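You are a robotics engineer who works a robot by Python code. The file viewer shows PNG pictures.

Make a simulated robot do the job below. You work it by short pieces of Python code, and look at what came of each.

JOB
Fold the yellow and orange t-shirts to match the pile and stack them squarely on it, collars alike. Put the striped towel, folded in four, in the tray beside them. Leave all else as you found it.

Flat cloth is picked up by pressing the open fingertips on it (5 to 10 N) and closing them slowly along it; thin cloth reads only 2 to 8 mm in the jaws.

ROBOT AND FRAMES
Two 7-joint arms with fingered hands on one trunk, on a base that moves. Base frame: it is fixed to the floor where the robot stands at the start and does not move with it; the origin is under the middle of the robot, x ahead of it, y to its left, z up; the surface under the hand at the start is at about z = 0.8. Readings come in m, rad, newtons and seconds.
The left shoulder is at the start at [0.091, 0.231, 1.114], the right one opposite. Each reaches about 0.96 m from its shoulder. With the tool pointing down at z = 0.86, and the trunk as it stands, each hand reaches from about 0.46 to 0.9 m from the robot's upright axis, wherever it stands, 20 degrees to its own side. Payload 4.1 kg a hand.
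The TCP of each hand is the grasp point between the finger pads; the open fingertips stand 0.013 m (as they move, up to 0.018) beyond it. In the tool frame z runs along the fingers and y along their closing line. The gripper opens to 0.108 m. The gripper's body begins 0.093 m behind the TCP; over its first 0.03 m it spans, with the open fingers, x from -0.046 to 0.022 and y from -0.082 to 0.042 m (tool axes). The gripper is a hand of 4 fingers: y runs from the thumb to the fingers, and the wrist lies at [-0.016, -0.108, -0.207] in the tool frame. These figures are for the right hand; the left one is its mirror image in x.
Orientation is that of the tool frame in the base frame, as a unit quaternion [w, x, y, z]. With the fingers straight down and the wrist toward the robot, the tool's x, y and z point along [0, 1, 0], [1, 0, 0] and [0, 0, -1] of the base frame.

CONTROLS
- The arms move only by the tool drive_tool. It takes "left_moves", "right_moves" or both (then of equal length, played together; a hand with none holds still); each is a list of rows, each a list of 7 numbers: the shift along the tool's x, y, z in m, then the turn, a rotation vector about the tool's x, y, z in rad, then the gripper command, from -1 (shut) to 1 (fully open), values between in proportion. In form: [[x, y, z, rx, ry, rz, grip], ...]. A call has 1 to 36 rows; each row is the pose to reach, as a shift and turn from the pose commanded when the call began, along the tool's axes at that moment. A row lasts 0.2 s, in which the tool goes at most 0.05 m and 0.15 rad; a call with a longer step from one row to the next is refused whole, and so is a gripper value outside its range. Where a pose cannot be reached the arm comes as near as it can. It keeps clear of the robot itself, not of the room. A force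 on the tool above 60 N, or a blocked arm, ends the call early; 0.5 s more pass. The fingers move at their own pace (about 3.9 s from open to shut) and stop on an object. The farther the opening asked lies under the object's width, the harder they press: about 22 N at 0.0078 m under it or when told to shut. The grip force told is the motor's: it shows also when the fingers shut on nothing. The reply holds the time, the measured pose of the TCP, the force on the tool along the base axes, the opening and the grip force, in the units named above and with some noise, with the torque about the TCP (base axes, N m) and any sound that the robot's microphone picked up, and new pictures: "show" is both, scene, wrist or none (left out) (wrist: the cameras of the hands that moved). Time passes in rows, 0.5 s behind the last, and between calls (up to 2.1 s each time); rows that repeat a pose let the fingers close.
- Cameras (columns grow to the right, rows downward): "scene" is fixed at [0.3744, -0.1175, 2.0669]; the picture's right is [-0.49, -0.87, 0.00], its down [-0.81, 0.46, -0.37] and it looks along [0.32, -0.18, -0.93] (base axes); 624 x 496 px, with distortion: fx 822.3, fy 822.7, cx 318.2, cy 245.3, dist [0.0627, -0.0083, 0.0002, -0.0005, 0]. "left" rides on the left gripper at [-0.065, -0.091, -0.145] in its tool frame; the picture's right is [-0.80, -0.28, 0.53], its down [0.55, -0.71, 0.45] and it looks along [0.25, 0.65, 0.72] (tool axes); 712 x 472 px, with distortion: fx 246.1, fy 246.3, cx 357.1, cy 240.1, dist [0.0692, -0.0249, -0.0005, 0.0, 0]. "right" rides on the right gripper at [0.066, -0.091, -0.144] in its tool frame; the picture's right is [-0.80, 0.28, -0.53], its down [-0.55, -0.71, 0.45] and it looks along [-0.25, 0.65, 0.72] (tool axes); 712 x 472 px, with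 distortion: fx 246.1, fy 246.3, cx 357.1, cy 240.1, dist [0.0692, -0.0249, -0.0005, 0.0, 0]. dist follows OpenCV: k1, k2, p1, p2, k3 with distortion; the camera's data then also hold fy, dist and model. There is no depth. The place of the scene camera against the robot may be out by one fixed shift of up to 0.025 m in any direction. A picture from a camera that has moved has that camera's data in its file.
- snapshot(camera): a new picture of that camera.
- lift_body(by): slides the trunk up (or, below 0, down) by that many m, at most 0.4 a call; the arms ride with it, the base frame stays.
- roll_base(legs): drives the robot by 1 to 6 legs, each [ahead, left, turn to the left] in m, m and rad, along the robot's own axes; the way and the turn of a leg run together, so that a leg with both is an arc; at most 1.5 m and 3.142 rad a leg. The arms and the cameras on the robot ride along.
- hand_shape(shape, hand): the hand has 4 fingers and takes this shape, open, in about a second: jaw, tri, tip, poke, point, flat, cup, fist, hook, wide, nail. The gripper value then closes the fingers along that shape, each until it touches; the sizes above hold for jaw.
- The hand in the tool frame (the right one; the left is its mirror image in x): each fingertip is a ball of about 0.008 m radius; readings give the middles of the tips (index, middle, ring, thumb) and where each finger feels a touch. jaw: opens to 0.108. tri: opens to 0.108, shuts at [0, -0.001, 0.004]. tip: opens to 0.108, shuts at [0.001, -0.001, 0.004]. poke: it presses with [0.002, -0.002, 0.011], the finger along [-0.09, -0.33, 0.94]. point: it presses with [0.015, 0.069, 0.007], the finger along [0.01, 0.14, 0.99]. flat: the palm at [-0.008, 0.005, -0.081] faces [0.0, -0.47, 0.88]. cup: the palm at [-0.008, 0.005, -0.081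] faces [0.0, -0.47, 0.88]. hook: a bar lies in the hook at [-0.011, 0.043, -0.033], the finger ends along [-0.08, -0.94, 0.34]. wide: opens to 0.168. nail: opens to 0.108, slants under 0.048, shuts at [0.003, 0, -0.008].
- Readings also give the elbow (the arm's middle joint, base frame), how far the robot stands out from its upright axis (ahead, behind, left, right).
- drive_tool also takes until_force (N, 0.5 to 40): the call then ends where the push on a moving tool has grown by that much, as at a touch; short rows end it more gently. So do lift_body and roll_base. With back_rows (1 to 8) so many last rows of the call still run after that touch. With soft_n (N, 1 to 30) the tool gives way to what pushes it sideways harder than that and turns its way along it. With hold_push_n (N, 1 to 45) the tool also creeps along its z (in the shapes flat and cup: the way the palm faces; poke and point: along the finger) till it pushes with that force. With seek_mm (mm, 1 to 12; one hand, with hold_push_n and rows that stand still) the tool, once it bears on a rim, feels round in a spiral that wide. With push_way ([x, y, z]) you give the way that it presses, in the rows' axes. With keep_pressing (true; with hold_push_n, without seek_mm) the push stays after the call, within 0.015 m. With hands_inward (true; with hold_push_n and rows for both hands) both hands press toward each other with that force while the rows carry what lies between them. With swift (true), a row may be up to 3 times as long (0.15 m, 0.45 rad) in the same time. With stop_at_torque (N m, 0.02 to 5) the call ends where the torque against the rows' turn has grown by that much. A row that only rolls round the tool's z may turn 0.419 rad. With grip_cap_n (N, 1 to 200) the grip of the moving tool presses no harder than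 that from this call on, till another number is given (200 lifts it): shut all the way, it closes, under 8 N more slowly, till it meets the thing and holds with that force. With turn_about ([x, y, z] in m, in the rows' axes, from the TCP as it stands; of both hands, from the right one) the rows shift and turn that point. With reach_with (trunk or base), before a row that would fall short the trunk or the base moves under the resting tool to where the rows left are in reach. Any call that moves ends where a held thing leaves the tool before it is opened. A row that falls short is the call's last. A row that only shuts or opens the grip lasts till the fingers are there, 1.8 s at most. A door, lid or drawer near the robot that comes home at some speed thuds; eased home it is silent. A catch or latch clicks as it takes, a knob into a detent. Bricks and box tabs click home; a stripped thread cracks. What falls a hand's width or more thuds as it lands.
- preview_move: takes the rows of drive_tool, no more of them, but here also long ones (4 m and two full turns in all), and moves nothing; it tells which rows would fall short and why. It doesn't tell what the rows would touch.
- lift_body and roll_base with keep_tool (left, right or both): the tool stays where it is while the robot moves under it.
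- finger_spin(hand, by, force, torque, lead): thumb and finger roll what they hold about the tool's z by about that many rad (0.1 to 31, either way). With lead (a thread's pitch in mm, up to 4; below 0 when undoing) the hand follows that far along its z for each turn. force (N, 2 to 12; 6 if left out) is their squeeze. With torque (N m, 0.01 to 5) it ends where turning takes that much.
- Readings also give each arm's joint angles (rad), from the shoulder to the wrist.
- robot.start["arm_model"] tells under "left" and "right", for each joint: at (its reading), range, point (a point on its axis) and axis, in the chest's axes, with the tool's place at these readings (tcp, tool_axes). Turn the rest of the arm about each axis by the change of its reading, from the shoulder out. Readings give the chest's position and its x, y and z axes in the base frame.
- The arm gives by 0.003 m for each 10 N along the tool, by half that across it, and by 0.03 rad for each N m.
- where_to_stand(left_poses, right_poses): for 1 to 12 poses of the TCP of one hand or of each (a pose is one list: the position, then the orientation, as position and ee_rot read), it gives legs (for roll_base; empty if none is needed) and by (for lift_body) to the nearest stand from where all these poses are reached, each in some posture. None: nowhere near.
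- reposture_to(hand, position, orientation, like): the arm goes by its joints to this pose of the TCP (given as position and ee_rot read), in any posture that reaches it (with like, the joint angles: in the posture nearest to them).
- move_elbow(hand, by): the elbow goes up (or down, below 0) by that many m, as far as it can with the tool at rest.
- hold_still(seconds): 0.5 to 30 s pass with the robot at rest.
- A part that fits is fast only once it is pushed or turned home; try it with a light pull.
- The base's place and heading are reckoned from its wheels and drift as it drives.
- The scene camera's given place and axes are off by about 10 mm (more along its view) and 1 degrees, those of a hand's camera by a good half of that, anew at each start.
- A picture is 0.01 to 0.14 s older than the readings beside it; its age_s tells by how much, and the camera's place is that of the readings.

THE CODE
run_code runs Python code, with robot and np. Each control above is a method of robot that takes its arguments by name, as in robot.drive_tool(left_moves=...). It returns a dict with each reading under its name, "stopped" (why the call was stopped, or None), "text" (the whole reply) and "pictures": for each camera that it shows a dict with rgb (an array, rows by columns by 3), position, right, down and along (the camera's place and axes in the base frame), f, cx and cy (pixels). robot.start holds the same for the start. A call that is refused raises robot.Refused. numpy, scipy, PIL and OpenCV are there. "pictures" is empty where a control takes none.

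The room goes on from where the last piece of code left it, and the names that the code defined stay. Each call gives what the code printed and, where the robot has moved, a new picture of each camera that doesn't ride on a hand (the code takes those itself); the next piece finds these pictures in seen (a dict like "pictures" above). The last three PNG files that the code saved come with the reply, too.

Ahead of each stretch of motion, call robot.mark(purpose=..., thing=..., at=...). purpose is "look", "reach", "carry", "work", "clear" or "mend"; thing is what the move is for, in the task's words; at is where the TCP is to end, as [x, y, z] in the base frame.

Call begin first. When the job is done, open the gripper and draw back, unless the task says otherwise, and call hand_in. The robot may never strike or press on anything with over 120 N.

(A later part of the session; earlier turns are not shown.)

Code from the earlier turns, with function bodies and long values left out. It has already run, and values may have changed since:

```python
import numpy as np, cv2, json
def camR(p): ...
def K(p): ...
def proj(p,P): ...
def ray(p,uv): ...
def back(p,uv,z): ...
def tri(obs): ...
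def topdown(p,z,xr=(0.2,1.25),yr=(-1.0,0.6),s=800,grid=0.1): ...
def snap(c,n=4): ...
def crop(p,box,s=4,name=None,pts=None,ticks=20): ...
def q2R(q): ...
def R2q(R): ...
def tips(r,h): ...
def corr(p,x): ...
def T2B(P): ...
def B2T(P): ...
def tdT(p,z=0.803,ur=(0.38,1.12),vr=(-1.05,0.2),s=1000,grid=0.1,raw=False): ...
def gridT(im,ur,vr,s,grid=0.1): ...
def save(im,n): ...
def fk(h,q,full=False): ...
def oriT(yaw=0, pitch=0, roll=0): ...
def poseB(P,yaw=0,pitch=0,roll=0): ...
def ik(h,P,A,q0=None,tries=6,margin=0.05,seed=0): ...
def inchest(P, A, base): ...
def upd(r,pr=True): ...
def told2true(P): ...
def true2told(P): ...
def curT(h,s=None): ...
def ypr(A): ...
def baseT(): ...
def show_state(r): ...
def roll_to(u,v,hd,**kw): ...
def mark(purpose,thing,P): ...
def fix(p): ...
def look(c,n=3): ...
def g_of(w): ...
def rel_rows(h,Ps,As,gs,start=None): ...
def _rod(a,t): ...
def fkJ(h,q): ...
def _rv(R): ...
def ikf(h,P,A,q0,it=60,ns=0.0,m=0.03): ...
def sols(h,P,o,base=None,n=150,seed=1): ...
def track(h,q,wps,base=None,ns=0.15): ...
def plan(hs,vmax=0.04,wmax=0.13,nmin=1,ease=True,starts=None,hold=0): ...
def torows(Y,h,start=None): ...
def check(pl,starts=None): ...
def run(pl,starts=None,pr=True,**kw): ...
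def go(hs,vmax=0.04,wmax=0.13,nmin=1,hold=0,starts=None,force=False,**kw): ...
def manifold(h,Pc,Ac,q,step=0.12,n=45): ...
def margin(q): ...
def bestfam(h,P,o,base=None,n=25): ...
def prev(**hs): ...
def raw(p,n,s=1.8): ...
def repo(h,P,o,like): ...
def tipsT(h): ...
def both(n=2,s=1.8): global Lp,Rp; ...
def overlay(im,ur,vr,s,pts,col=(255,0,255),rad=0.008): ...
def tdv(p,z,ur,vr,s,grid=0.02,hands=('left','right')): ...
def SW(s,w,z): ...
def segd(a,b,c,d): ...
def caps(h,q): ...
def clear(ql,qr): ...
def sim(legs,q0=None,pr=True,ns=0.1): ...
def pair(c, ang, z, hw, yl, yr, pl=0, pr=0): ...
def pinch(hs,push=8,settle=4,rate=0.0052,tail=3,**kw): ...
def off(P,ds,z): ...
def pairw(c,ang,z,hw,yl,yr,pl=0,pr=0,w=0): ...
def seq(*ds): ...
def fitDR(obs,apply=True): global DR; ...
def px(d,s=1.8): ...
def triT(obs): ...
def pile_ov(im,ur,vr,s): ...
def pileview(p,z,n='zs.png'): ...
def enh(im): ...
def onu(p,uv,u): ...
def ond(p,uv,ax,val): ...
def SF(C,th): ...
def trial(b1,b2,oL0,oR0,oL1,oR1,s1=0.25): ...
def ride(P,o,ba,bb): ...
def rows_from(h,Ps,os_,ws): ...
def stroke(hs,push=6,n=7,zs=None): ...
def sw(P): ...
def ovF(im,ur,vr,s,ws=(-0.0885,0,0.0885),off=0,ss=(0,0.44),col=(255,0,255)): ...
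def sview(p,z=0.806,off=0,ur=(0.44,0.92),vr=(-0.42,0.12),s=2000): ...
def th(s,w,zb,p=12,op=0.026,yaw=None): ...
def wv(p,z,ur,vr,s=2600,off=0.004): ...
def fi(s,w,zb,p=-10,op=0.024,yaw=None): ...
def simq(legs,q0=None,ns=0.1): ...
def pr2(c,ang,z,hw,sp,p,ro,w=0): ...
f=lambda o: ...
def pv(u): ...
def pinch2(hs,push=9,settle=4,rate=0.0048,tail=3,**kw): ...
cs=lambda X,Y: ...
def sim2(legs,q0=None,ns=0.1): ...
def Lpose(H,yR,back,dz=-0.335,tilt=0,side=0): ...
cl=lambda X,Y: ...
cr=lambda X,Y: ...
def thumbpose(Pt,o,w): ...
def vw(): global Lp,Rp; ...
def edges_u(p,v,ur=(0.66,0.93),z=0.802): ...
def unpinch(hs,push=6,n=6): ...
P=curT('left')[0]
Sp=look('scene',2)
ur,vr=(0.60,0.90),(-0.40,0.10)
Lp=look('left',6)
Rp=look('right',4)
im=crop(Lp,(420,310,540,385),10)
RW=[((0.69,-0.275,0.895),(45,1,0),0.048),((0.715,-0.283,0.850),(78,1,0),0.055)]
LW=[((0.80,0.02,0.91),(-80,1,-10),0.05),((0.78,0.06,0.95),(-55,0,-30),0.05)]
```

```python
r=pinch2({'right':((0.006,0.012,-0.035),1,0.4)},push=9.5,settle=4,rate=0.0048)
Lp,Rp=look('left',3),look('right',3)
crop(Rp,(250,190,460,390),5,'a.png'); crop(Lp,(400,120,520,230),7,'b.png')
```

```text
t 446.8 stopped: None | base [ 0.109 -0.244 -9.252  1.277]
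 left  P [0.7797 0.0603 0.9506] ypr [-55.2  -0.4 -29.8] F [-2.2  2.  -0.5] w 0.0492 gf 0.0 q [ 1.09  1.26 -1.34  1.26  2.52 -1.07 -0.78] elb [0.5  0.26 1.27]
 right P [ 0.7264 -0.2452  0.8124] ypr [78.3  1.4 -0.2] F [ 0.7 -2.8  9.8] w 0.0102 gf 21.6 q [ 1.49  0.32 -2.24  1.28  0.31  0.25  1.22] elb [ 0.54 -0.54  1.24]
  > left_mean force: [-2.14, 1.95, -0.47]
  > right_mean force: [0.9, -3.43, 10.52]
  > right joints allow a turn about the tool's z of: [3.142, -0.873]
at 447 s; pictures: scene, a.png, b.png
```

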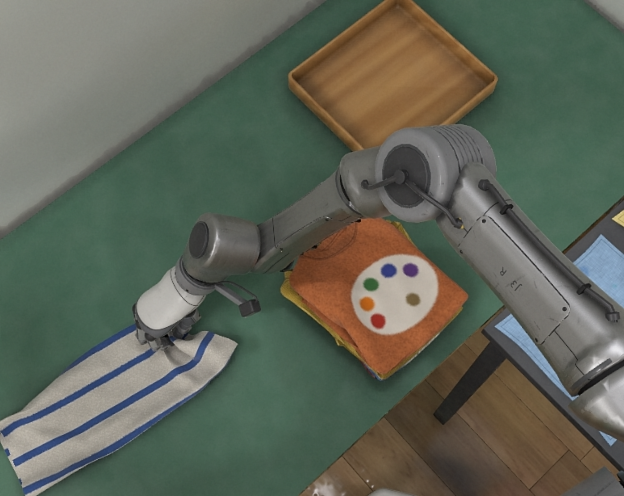

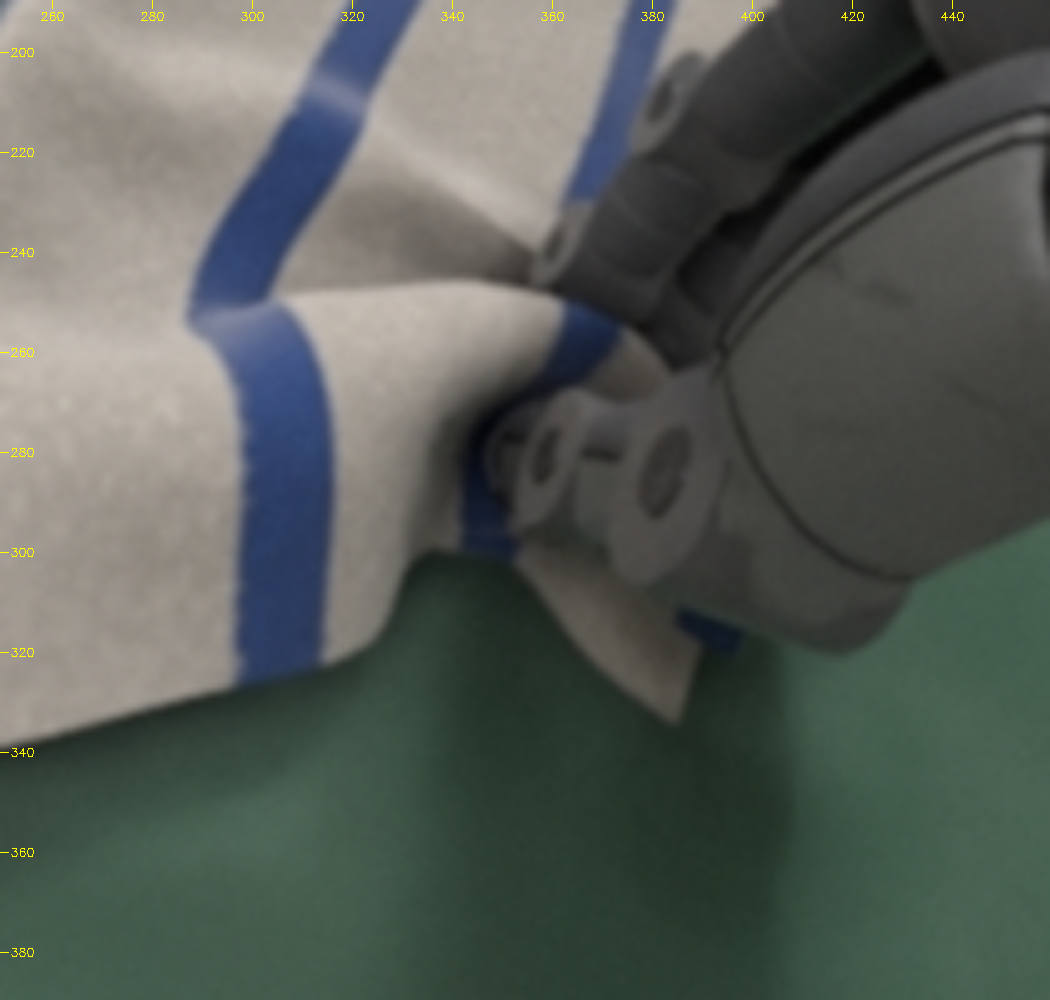

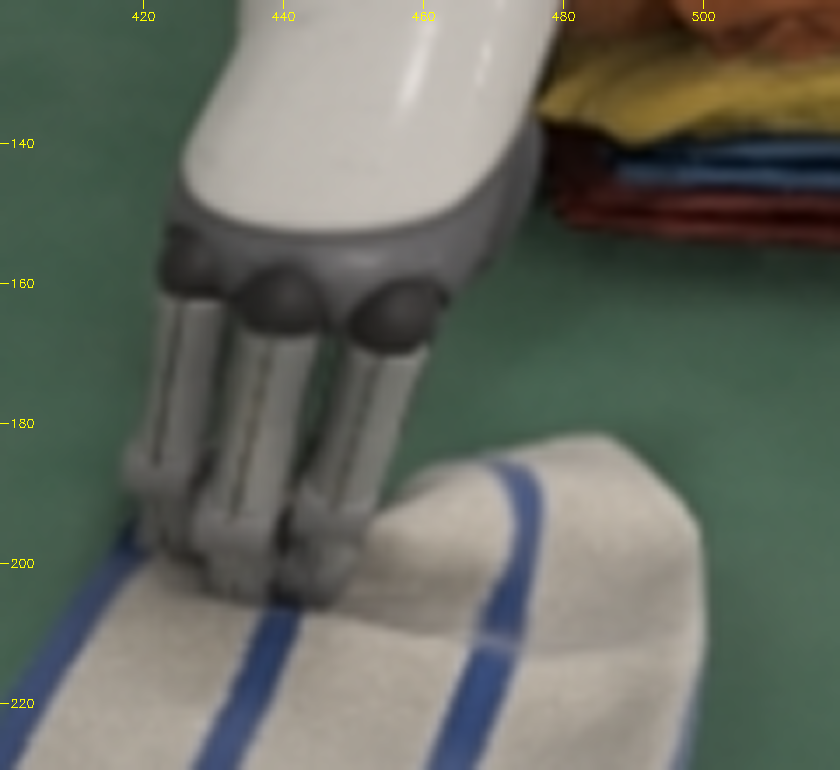

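```python
for RW in ([((0.728,-0.235,0.87),(76,1,0),0),((0.735,-0.17,1.0),(66,0,0),0),((0.75,-0.17,1.12),(45,0,0),0),((0.78,-0.20,1.19),(10,0,0),0)],
           [((0.724,-0.235,0.87),(70,0,0),0),((0.71,-0.18,1.0),(50,-3,0),0),((0.72,-0.18,1.12),(25,-3,0),0),((0.76,-0.20,1.19),(5,0,0),0)]):
    LW=[((0.775,0.07,0.955),(-52,0,-32),0.05),((0.76,0.09,0.97),(-42,0,-38),0.05),((0.75,0.08,0.985),(-32,0,-44),0.05),((0.74,0.04,1.0),(-25,0,-50),0.05)]
    pl=plan({'right':RW},vmax=0.028,wmax=0.11,hold=4)
    if check(pl):
        mark('mend','striped towel',RW[-1][0]); r=run(pl); break
both(2)
```

```text
preview 24 rows: ['every row is in reach']
t 451.5 stopped: stopped in row 17 (right hand): the arm was blocked (arm near the robot's body); the commanded pose is now the measured one | base [ 0.109 -0.244 -9.252  1.276]
 left  P [0.7823 0.057  0.9493] ypr [-55.3  -0.6 -29.9] F [-1.8  0.8 -1.2] w 0.0492 gf 0.0 q [ 1.09  1.26 -1.34  1.26  2.52 -1.07 -0.78] elb [0.5  0.26 1.27]
 right P [ 0.7618 -0.1781  1.1485] ypr [33.8 -0.2  0.3] F [-0.8 -1.6  1.3] w 0.0017 gf 22.1 q [ 2.37  0.29 -2.46  1.54  0.07  0.18  2.75] elb [ 0.46 -0.43  1.55]
  > right joints allow a turn about the tool's z of: [0.0, -1.571]
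  > stops so far: 1
  > stopped in row 17 (right hand): the arm was blocked (arm near the robot's body); the commanded pose is now the measured one
at 452 s; pictures: scene, zl.png, zr.png
```

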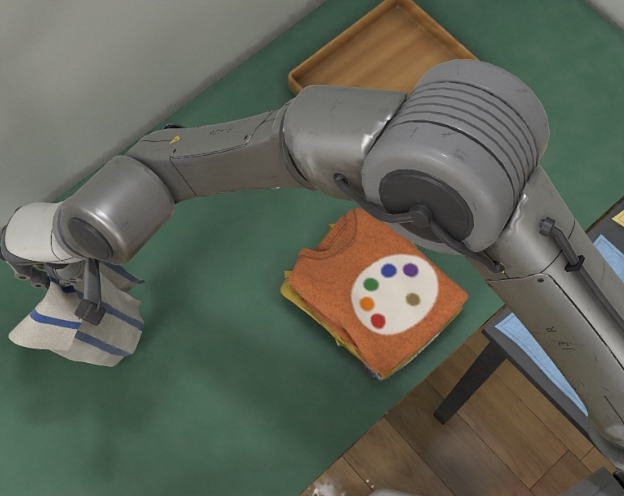

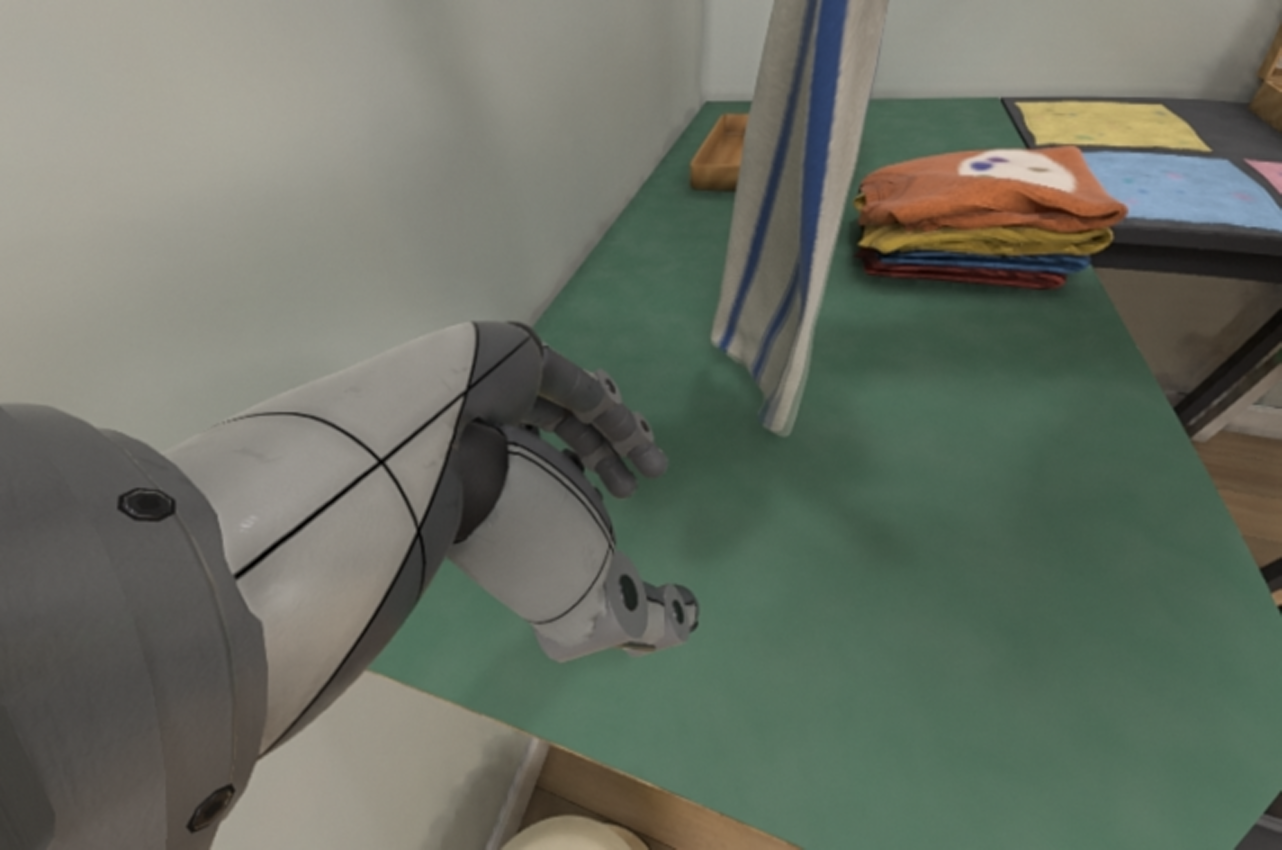

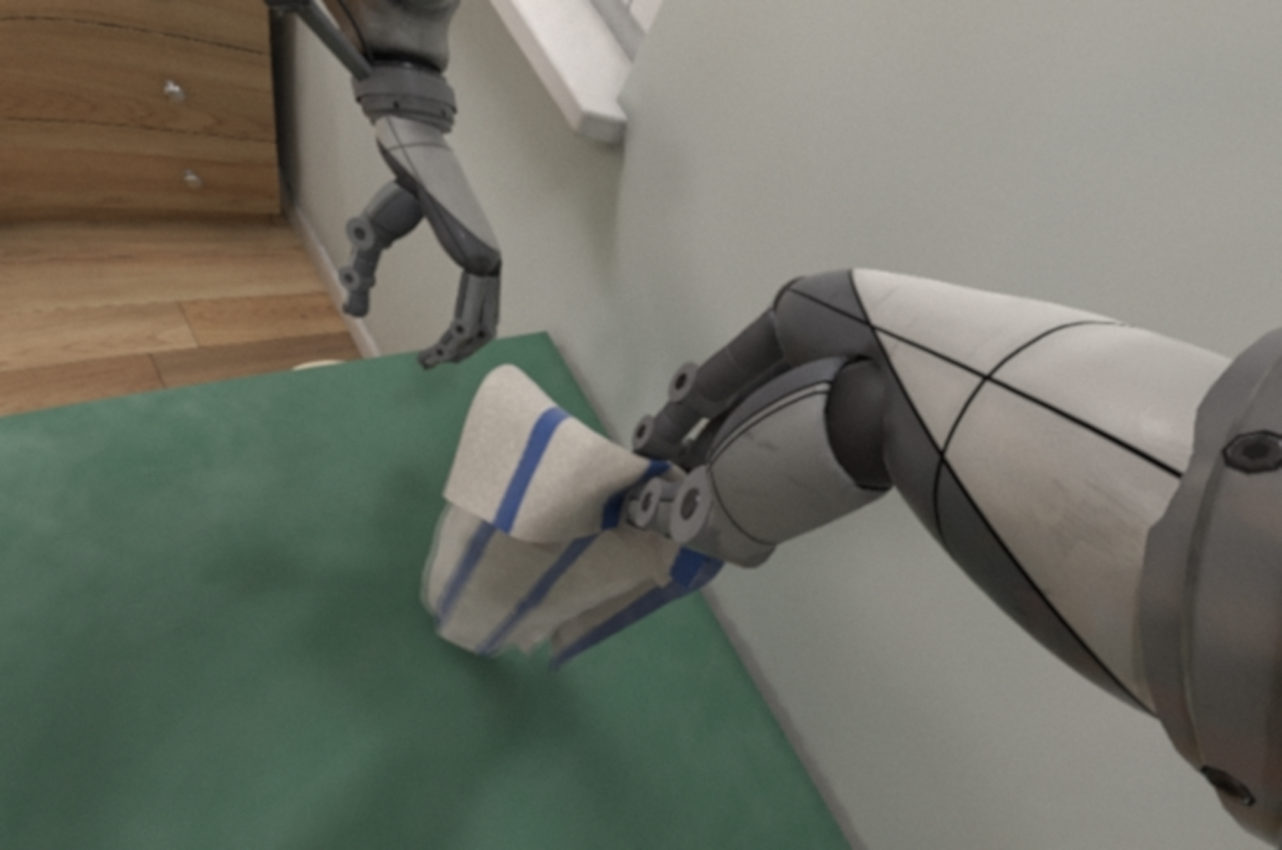

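```python
import time
_=robot.hold_still(seconds=1.0) if False else None
Lp=look('left',2); Rp=look('right',1); Sp=look('scene',1)
Lp=look('left',3); Rp=look('right',3); Sp=look('scene',3)
crop(Lp,(370,0,510,260),4,'a.png'); crop(Rp,(220,190,420,390),5,'b.png'); crop(Sp,(0,240,170,380),7,'c.png')
```

```text
at 454 s; pictures: a.png, b.png, c.png
```

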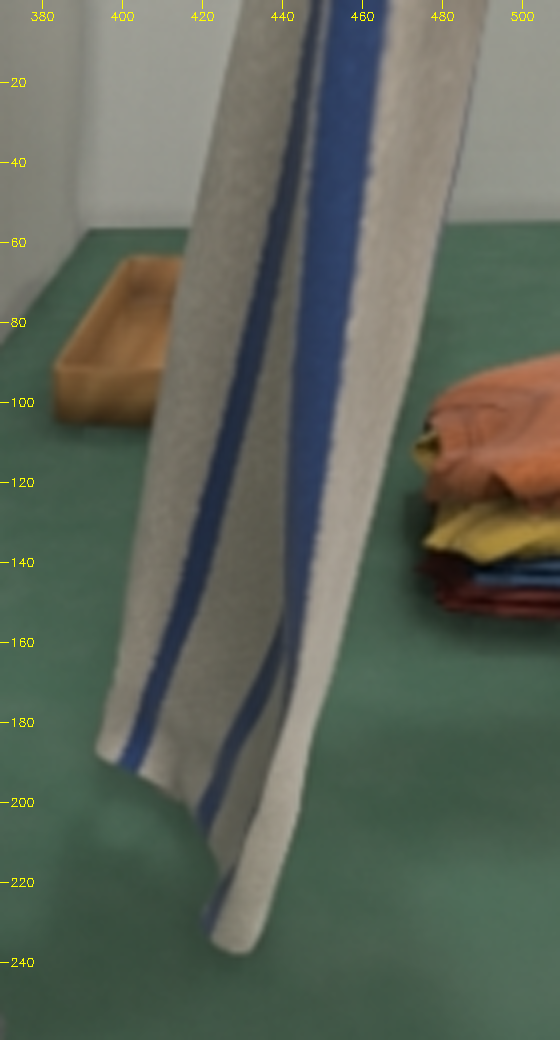

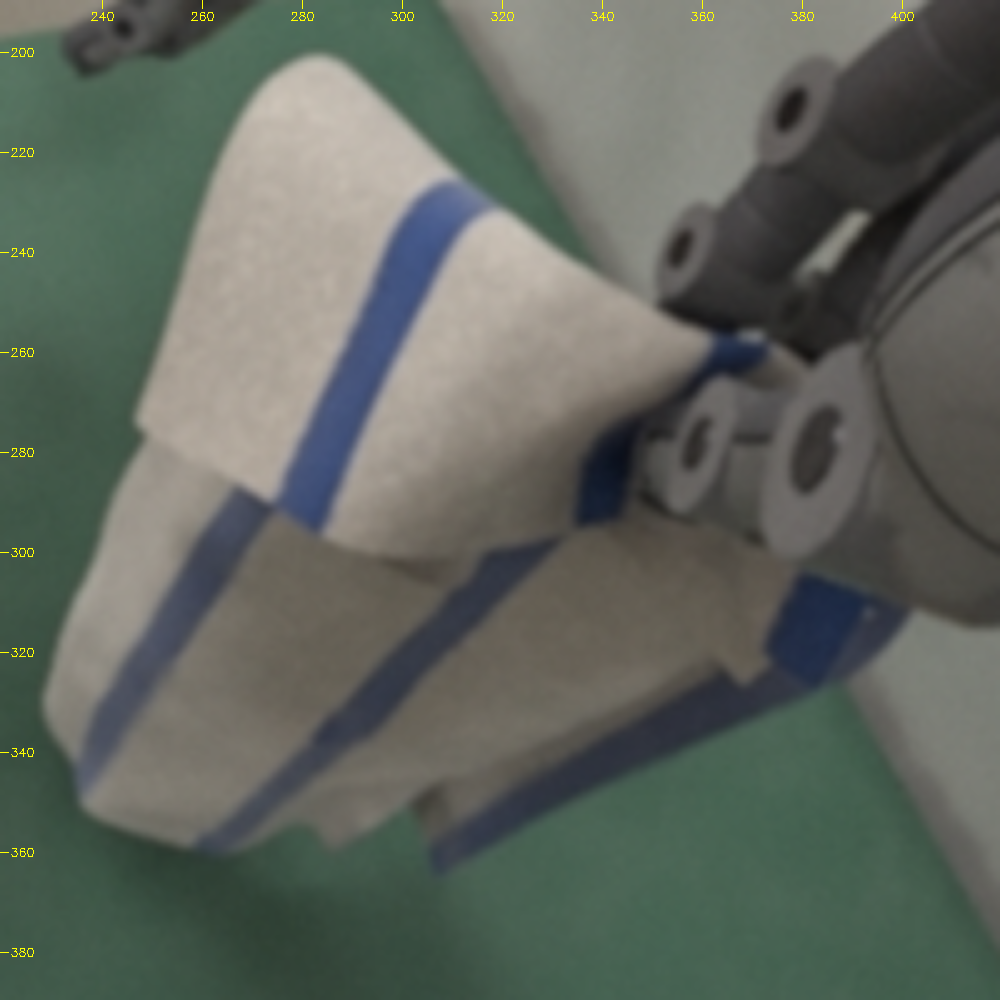

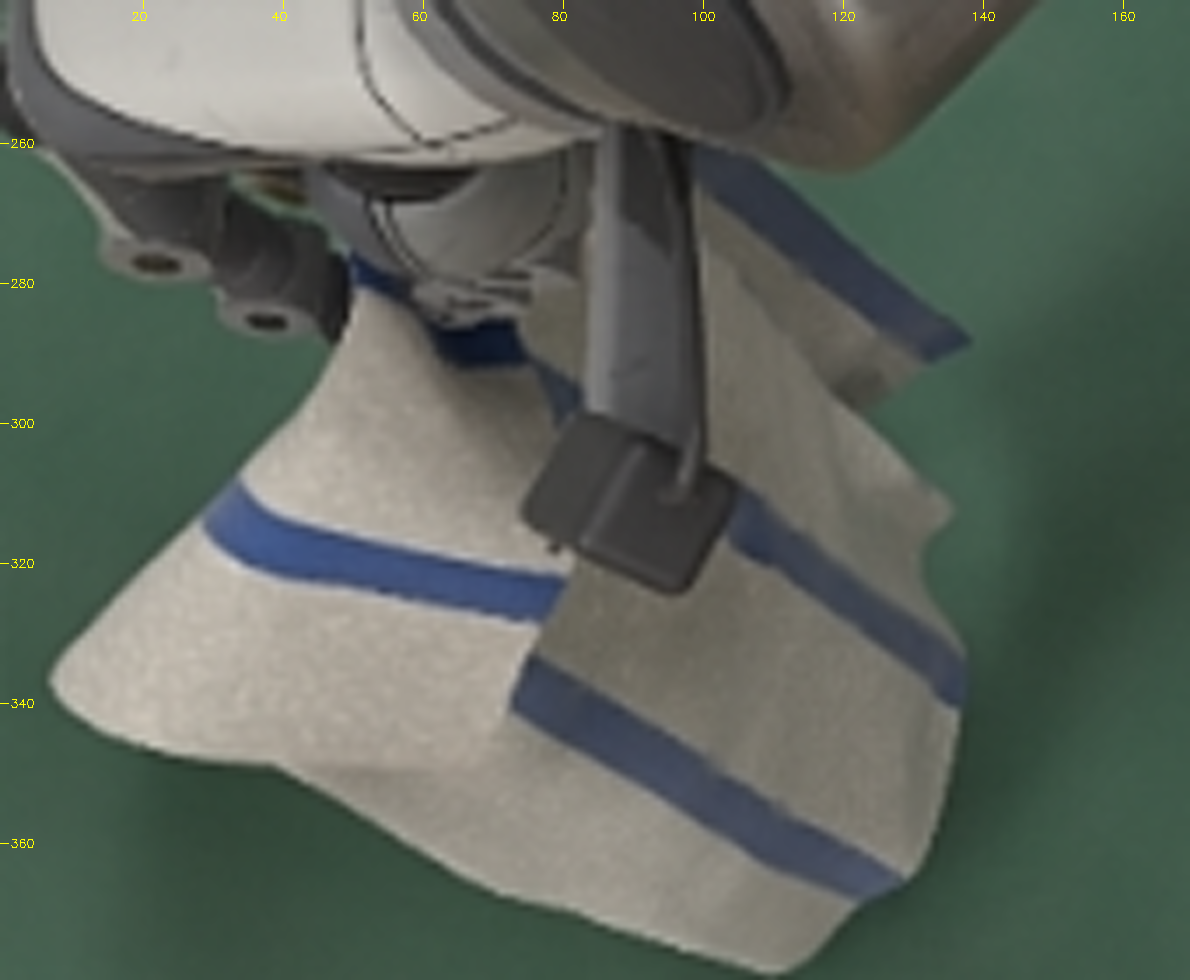

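```python
cl=lambda X,Y:(370+X/4-.5,Y/4-.5); cr=lambda X,Y:(220+X/5-.5,190+Y/5-.5); cs=lambda X,Y:(X/7-.5,240+Y/7-.5)
P={}
for n,obs in {'B':[(Rp,cr(440,875)),(Sp,cs(973,342))],'Bin':[(Rp,cr(428,848)),(Sp,cs(925,362))],'D':[(Rp,cr(335,850)),(Sp,cs(952,513))],'s6':[(Rp,cr(210,850)),(Sp,cs(965,690))],'s5':[(Rp,cr(82,790)),(Sp,cs(880,888))],
   'A':[(Rp,cr(815,692))],'mid':[(Rp,cr(45,705)),(Sp,cs(785,972))]}.items():
    if len(obs)>1:
        X=triT(obs)[0]; P[n]=X; print(n,X,[np.round(np.array(proj(p,T2B(X[None]))[0])-uv,1) for p,uv in obs],'L',np.round((proj(Lp,T2B(X[None]))[0]-[370,0])*4))
for n,uv in {'knee':cl(96,748),'s2':cl(130,770),'s3':cl(202,822),'s4':cl(205,925),'fold':cl(240,953),'foldR':cl(262,940)}.items(): print(n,ond(Lp,uv,2,0.835),ond(Lp,uv,2,0.82))
```

```text
B [ 0.8099 -0.2468  0.8475] [array([ 0.1, -0. ]), array([0.1, 0.1])] L [121. 697.]
Bin [ 0.8044 -0.2351  0.8664] [array([ 0.8, -0.3]), array([0.4, 0.8])] L [130. 676.]
D [ 0.7863 -0.2207  0.8371] [array([-0.4, -0. ]), array([ 0. , -0.4])] L [159. 757.]
s6 [ 0.7567 -0.1989  0.8243] [array([-0.1, -0.1]), array([ 0.1, -0.2])] L [216. 821.]
s5 [ 0.7298 -0.1605  0.8353] [array([-0.3, -0.9]), array([ 0.9, -0.5])] L [275. 873.]
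mid [ 0.7319 -0.1328  0.8262] [array([-0. ,  0.3]), array([-0.2,  0.1])] L [257. 938.]
knee [ 0.8167 -0.2252  0.835 ] [ 0.8206 -0.245   0.82  ]
s2 [ 0.7986 -0.2129  0.835 ] [ 0.8015 -0.232   0.82  ]
s3 [ 0.7627 -0.1855  0.835 ] [ 0.7637 -0.2031  0.82  ]
s4 [ 0.7523 -0.127   0.835 ] [ 0.7527 -0.1415  0.82  ]
fold [ 0.738 -0.116  0.835] [ 0.7376 -0.1299  0.82  ]
foldR [ 0.7311 -0.1245  0.835 ] [ 0.7304 -0.1389  0.82  ]
at 454 s; pictures: none, as the robot has not moved
```

```python
def along(s,ang=20,o=(0.885,-0.135)): return (o[0]-s*np.cos(np.radians(ang)),o[1]-s*np.sin(np.radians(ang)))
def mk(ang,o,p0):
    SZ=[(0,1.15,p0),(0.015,1.126,p0),(0.045,1.108,p0-2),(0.11,1.058,8),(0.195,0.975,5),(0.28,0.885,4),(0.325,0.835,3),(0.337,0.819,2)]
    return [((*along(s,ang,o),z),(ang,p,0),0) for s,z,p in SZ]
b=list(baseT())
for ang,o,p0 in[(20,(0.885,-0.135),12),(20,(0.885,-0.135),0),(30,(0.87,-0.10),10),(10,(0.90,-0.19),8),(45,(0.84,-0.04),10)]:
    RW=mk(ang,o,p0); pl=plan({'right':RW},vmax=0.025); print(ang,o,p0); check(pl)
sim2([(b,{'right':w}) for w in mk(20,(0.885,-0.135),12)])
```

```text
20 (0.885, -0.135) 12
preview 28 rows: ["right hand would fall short: row 3, 4, 5, 6, 7, 8, 9, 10, 11, 12, 13, 14, 15, 16, 17, 18, 19, 20, 21, 22, 23, 24, 25, 26, 27, 28 (row 3: the arm would meet the robot's body; short by 0.024 m and 0.07 rad; another posture of the arm reaches the last pose; with reach_with the robot looks for a place from which the rows are in reach)"]
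20 (0.885, -0.135) 0
preview 28 rows: ["right hand would fall short: row 2, 3, 4, 5, 6, 7, 8, 9, 10, 11, 12, 13, 14, 15, 16, 17, 18, 19, 20, 21, 22, 23, 24, 25, 26, 27, 28 (row 2: the arm would meet the robot's body; short by 0.011 m and 0.017 rad; another posture of the arm reaches the last pose; with reach_with the robot looks for a place from which the rows are in reach)"]
30 (0.87, -0.1) 10
preview 28 rows: ["right hand would fall short: row 4, 5, 6, 7, 8, 9, 10, 11 (row 4: the arm would meet the robot's body; short by 0.016 m and 0.017 rad; another posture of the arm reaches the last pose; with reach_with the robot looks for a place from which the rows are in reach)"]
10 (0.9, -0.19) 8
preview 28 rows: ["right hand would fall short: row 2, 3, 4, 5, 6, 7, 8, 9, 10, 11, 12, 13, 14, 15, 16, 17, 18, 19, 20, 21, 22, 23, 24, 25, 26, 27, 28 (row 2: the arm would meet the robot's body; short by 0.022 m and 0.07 rad; another posture of the arm reaches the last pose; with reach_with the robot looks for a place from which the rows are in reach)"]
45 (0.84, -0.04) 10
preview 29 rows: ['every row is in reach']
 r e0.019 m0.03 [ 2.2  0.1 -2.5  1.1  0.1  0.1  3. ] el[ 0.5  -0.39  1.47] | clr 0.21
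 r e0.017 m0.03 [ 2.2  0.1 -2.5  1.2  0.1  0.1  3. ] el[ 0.49 -0.39  1.47] | clr 0.20
 r e0.000 m0.04 [ 2.2  0.1 -2.5  1.4  0.7 -0.1  2.4] el[ 0.48 -0.38  1.48] | clr 0.19
 r e0.000 m0.34 [ 2.1  0.3 -2.2  1.7  0.7 -0.5  2.1] el[ 0.51 -0.46  1.46] | clr 0.18
 r e0.000 m0.51 [ 1.8  0.4 -2.1  1.9  0.5 -0.8  2. ] el[ 0.53 -0.53  1.37] | clr 0.20
 r e0.000 m0.50 [ 1.4  0.4 -2.   2.   0.3 -1.1  1.9] el[ 0.52 -0.59  1.24] | clr 0.26
 r e0.000 m0.48 [ 1.2  0.5 -2.   2.   0.2 -1.2  1.9] el[ 0.5  -0.61  1.17] | clr 0.30
 r e0.000 m0.49 [ 1.2  0.5 -1.9  2.   0.1 -1.2  1.8] el[ 0.49 -0.62  1.14] | clr 0.32
at 454 s; pictures: scene
```

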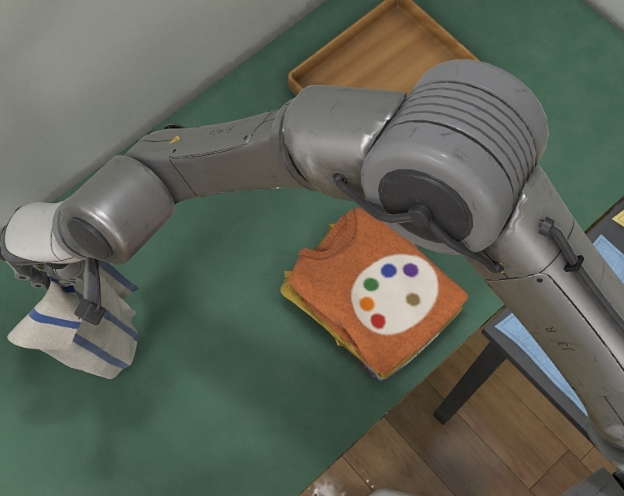

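```python
for ang,o,p0 in[(40,(0.85,-0.04),10),(40,(0.84,-0.045),6),(42,(0.835,-0.03),10),(36,(0.85,-0.07),8)]:
    RW=mk(ang,o,p0); pl=plan({'right':RW},vmax=0.025); print(ang,o,p0); check(pl)
RW=mk(40,(0.84,-0.045),6)
legs=[(b,{'right':RW[0],'left':((0.74,0.14,0.97),(-35,0,-25))})]+[(b,{'right':w}) for w in RW[1:]]
legs+=[(b,{'left':((0.78,0.03,0.92),(5,0,-8))}),(b,{'left':((0.83,-0.11,0.815),(40,0,0))}),(b,{'left':((0.74,-0.04,0.90),(40,0,0))}),(b,{'left':((0.70,-0.02,0.85),(50,0,0))})]
q=sim2(legs)
```

```text
40 (0.85, -0.04) 10
preview 29 rows: ["right hand would fall short: row 4, 6, 7, 8 (row 4: the arm would meet the robot's body; short by 0.023 m and 0.035 rad; another posture of the arm reaches the last pose; with reach_with the robot looks for a place from which the rows are in reach)"]
40 (0.84, -0.045) 6
preview 29 rows: ["right hand would fall short: row 4, 5, 6, 7, 8, 9 (row 4: the arm would meet the robot's body; short by 0.02 m and 0.017 rad; another posture of the arm reaches the last pose; with reach_with the robot looks for a place from which the rows are in reach)"]
42 (0.835, -0.03) 10
preview 29 rows: ["right hand would fall short: row 3, 6, 7, 8 (row 3: the arm would meet the robot's body; short by 0.01 m and 0.017 rad; another posture of the arm reaches the last pose; with reach_with the robot looks for a place from which the rows are in reach)"]
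36 (0.85, -0.07) 8
preview 28 rows: ["right hand would fall short: row 4, 5, 6, 7, 8 (row 4: the arm would meet the robot's body; short by 0.019 m and 0.017 rad; another posture of the arm reaches the last pose; with reach_with the robot looks for a place from which the rows are in reach)"]
 l e0.000 m0.43 [ 0.9  1.6 -1.2  1.6  2.4 -0.8 -0.5] el[0.41 0.32 1.31] | r e0.000 m0.03 [ 2.2 -0.1 -2.5  0.9  0.3  0.4  2.6] el[ 0.49 -0.34  1.44] | clr 0.20
 r e0.000 m0.08 [ 2.2 -0.  -2.5  1.   0.3  0.3  2.6] el[ 0.49 -0.35  1.44] | clr 0.19
 r e0.000 m0.11 [ 2.2  0.  -2.5  1.1  0.3  0.2  2.5] el[ 0.49 -0.36  1.46] | clr 0.19
 r e0.000 m0.29 [ 2.1  0.2 -2.3  1.5  0.3 -0.2  2.3] el[ 0.51 -0.44  1.45] | clr 0.20
 r e0.000 m0.40 [ 1.9  0.4 -2.2  1.8  0.3 -0.5  2. ] el[ 0.53 -0.51  1.39] | clr 0.24
 r e0.000 m0.51 [ 1.5  0.5 -2.1  1.9  0.2 -0.7  1.8] el[ 0.52 -0.6   1.27] | clr 0.32
 r e0.000 m0.54 [ 1.3  0.5 -2.   2.   0.1 -0.8  1.7] el[ 0.5  -0.64  1.2 ] | clr 0.36
 r e0.000 m0.55 [ 1.2  0.5 -2.   2.   0.1 -0.8  1.6] el[ 0.49 -0.64  1.19] | clr 0.36
 l e0.000 m0.52 [ 0.8  1.4 -1.3  2.   0.5 -0.8  1.6] el[0.45 0.29 1.24] | clr 0.25
 l e0.000 m0.50 [ 0.9  0.7 -1.3  1.5  0.5 -1.5  2. ] el[0.55 0.1  1.1 ] | clr 0.07
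 l e0.000 m0.29 [ 0.8  1.  -1.2  2.1  0.5 -1.7  2.1] el[0.51 0.21 1.15] | clr 0.16
 l e0.000 m0.23 [ 0.7  1.  -1.3  2.1  0.5 -1.8  2.3] el[0.48 0.21 1.12] | clr 0.13
at 454 s; pictures: scene
```

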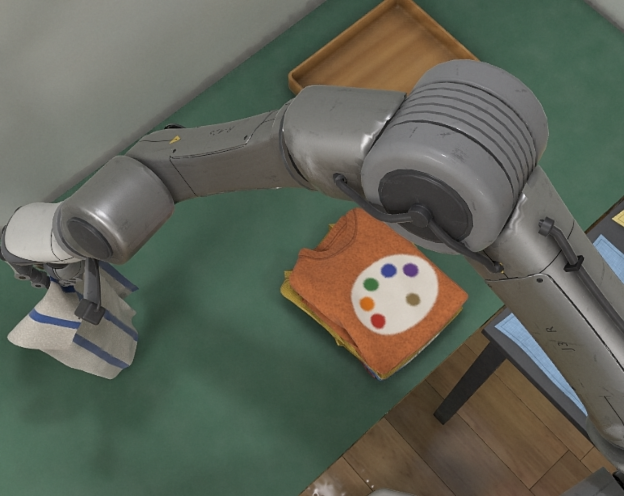

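```python
b2=[b[0],b[1],4.0,b[3]]
RW=mk(42,(0.84,-0.025),8)
legs=[(b2,{'right':RW[0],'left':((0.72,0.16,0.96),(-25,0,-20))})]+[(b2,{'right':w}) for w in RW[1:]]
legs+=[(b2,{'left':((0.78,0.03,0.92),(10,0,-8))}),(b2,{'left':((0.83,-0.09,0.815),(42,0,0))}),(b2,{'left':((0.74,-0.02,0.90),(42,0,0))}),(b2,{'left':((0.70,0.0,0.85),(50,0,0))}),
 (b2,{'left':((0.66,0.15,0.98),(10,0,0)),'right':((0.68,-0.14,0.815),(42,0,0))}),(b2,{'right':((0.72,-0.2,1.06),(25,0,0))}),(b2,{'right':((0.85,-0.55,1.07),(0,4,0))}),(b2,{'right':((0.92,-0.80,1.02),(0,8,0))}),(b2,{'right':((0.75,-0.80,0.84),(0,20,0))})]
q=sim2(legs)
P=ride(curT('right')[0],(34,0,0),b2,b); print(P, ride(curT('left')[0],(-55,0,-30),b2,b))
```

```text
l e0.000 m0.78 [ 1.1  1.3 -1.4  1.7  2.1 -0.6 -0.2] el[0.36 0.34 1.3 ] | r e0.000 m0.04 [ 2.2  0.2 -2.5  1.2  0.4  0.2  2.5] el[ 0.53 -0.34  1.49] | clr 0.21
 r e0.000 m0.08 [ 2.2  0.3 -2.5  1.3  0.4  0.1  2.4] el[ 0.53 -0.35  1.48] | clr 0.20
 r e0.000 m0.10 [ 2.2  0.3 -2.5  1.4  0.4  0.   2.3] el[ 0.53 -0.37  1.49] | clr 0.20
 r e0.000 m0.32 [ 2.   0.5 -2.2  1.8  0.4 -0.4  2.1] el[ 0.57 -0.45  1.46] | clr 0.21
 r e0.000 m0.46 [ 1.7  0.6 -2.1  2.   0.3 -0.6  1.9] el[ 0.59 -0.53  1.37] | clr 0.25
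 r e0.000 m0.43 [ 1.3  0.7 -2.   2.1  0.1 -0.8  1.7] el[ 0.57 -0.6   1.25] | clr 0.32
 r e0.000 m0.43 [ 1.1  0.8 -1.9  2.1  0.  -0.9  1.7] el[ 0.54 -0.64  1.19] | clr 0.35
 r e0.000 m0.44 [ 1.1  0.8 -1.9  2.1  0.  -0.9  1.6] el[ 0.53 -0.64  1.17] | clr 0.36
 l e0.000 m0.67 [ 1.1  1.  -1.5  1.8  0.6 -0.9  1.6] el[0.43 0.28 1.22] | clr 0.24
 l e0.000 m0.60 [ 1.1  0.4 -1.4  1.3  0.6 -1.4  2. ] el[0.51 0.09 1.11] | clr 0.06
 l e0.000 m0.35 [ 1.   0.7 -1.4  1.9  0.6 -1.7  2. ] el[0.47 0.21 1.15] | clr 0.15
 l e0.000 m0.29 [ 0.9  0.7 -1.4  1.9  0.5 -1.7  2.2] el[0.45 0.22 1.12] | clr 0.13
 l e0.000 m0.29 [ 0.9  1.4 -1.3  2.2  0.6 -1.   1.5] el[0.3  0.36 1.28] | r e0.000 m0.79 [ 1.2  0.5 -1.8  1.7  0.4 -0.8  1.4] el[ 0.57 -0.53  1.16] | clr 0.24
 r e0.000 m0.44 [ 1.5  0.8 -1.5  2.1  0.8 -1.2  1.4] el[ 0.58 -0.6   1.3 ] | clr 0.22
 r e0.000 m0.65 [ 1.2  1.3 -1.4  1.9  0.9 -0.9  1.2] el[ 0.45 -0.77  1.31] | clr 0.36
 r e0.000 m1.11 [ 1.1  1.3 -1.3  1.1  1.5 -0.5  0.3] el[ 0.45 -0.77  1.28] | clr 0.36
 r e0.000 m1.06 [ 0.1  1.2 -0.6  1.4  0.1 -0.2  1.2] el[ 0.26 -0.82  1.12] | clr 0.36
(array([ 0.7294, -0.0302,  1.1485]), (np.float64(47.25173163930921), 0, 0)) (array([0.6955, 0.2033, 0.9493]), (np.float64(-41.74826836069079), 0, -30))
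at 454 s; pictures: none, as the robot has not moved
```

```python
RW=mk(44,(0.835,-0.018),8)
mark('mend','striped towel',RW[-1][0])
r=upd(robot.roll_base(legs=[[0,0,float(np.radians(13.2))]]))
LW=[((0.70,0.19,0.95),(-38,0,-28),0.05)]*2+[((0.70,0.185,0.95),(-33,0,-25),0.05),((0.71,0.17,0.95),(-25,0,-20),0.05),((0.73,0.13,0.945),(-10,0,-14),0.05),((0.76,0.07,0.935),(8,0,-7),0.05),((0.785,0.02,0.925),(22,0,-3),0.05),((0.79,0.01,0.92),(25,0,-2),0.05)]
pl=plan({'right':RW,'left':LW},vmax=0.024,hold=1)
if check(pl): r=run(pl)
both(2)
Sp=look('scene',2); ur,vr=(0.50,0.98),(-0.40,0.12); save(tdT(Sp,0.804,ur,vr,2000,0.02),'a.png')
```

```text
t 456.2 stopped: None | base [ 0.113 -0.242  4.27   1.276]
 left  P [0.6939 0.203  0.9502] ypr [-42.   -0.4 -29.9] F [-1.4  1.2 -0.9] w 0.0492 gf 0.0 q [ 1.09  1.26 -1.34  1.27  2.52 -1.07 -0.78] elb [0.38 0.33 1.27]
 right P [ 0.7266 -0.03    1.1497] ypr [47.  -0.2  0.3] F [-0.7 -1.1  0.6] w 0.0013 gf 22.3 q [ 2.37  0.29 -2.46  1.54  0.07  0.18  2.75] elb [ 0.49 -0.34  1.55]
  > stops so far: 1
preview 29 rows: ['every row is in reach']
t 464.3 stopped: None | base [ 0.113 -0.242  4.155  1.277]
 left  P [0.7897 0.0101 0.9195] ypr [24.7 -0.1 -1.7] F [-1.1  0.9 -0.3] w 0.0492 gf 0.2 q [ 0.74  0.68 -0.89  1.79  0.37 -1.52  1.38] elb [0.42 0.21 1.07]
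 right P [ 0.5925 -0.252   0.8187] ypr [44.   1.9  0.1] F [-1.   0.3  1.3] w 0.001 gf 22.3 q [ 1.35  0.71 -2.23  2.06 -0.14 -0.82  1.98] elb [ 0.58 -0.59  1.24]
  > left joints allow a turn about the tool's z of: [4.014, -1.745]
  > right joints allow a turn about the tool's z of: [1.745, -5.934]
  > stops so far: 1
at 464 s; pictures: scene, zl.png, zr.png, a.png
```

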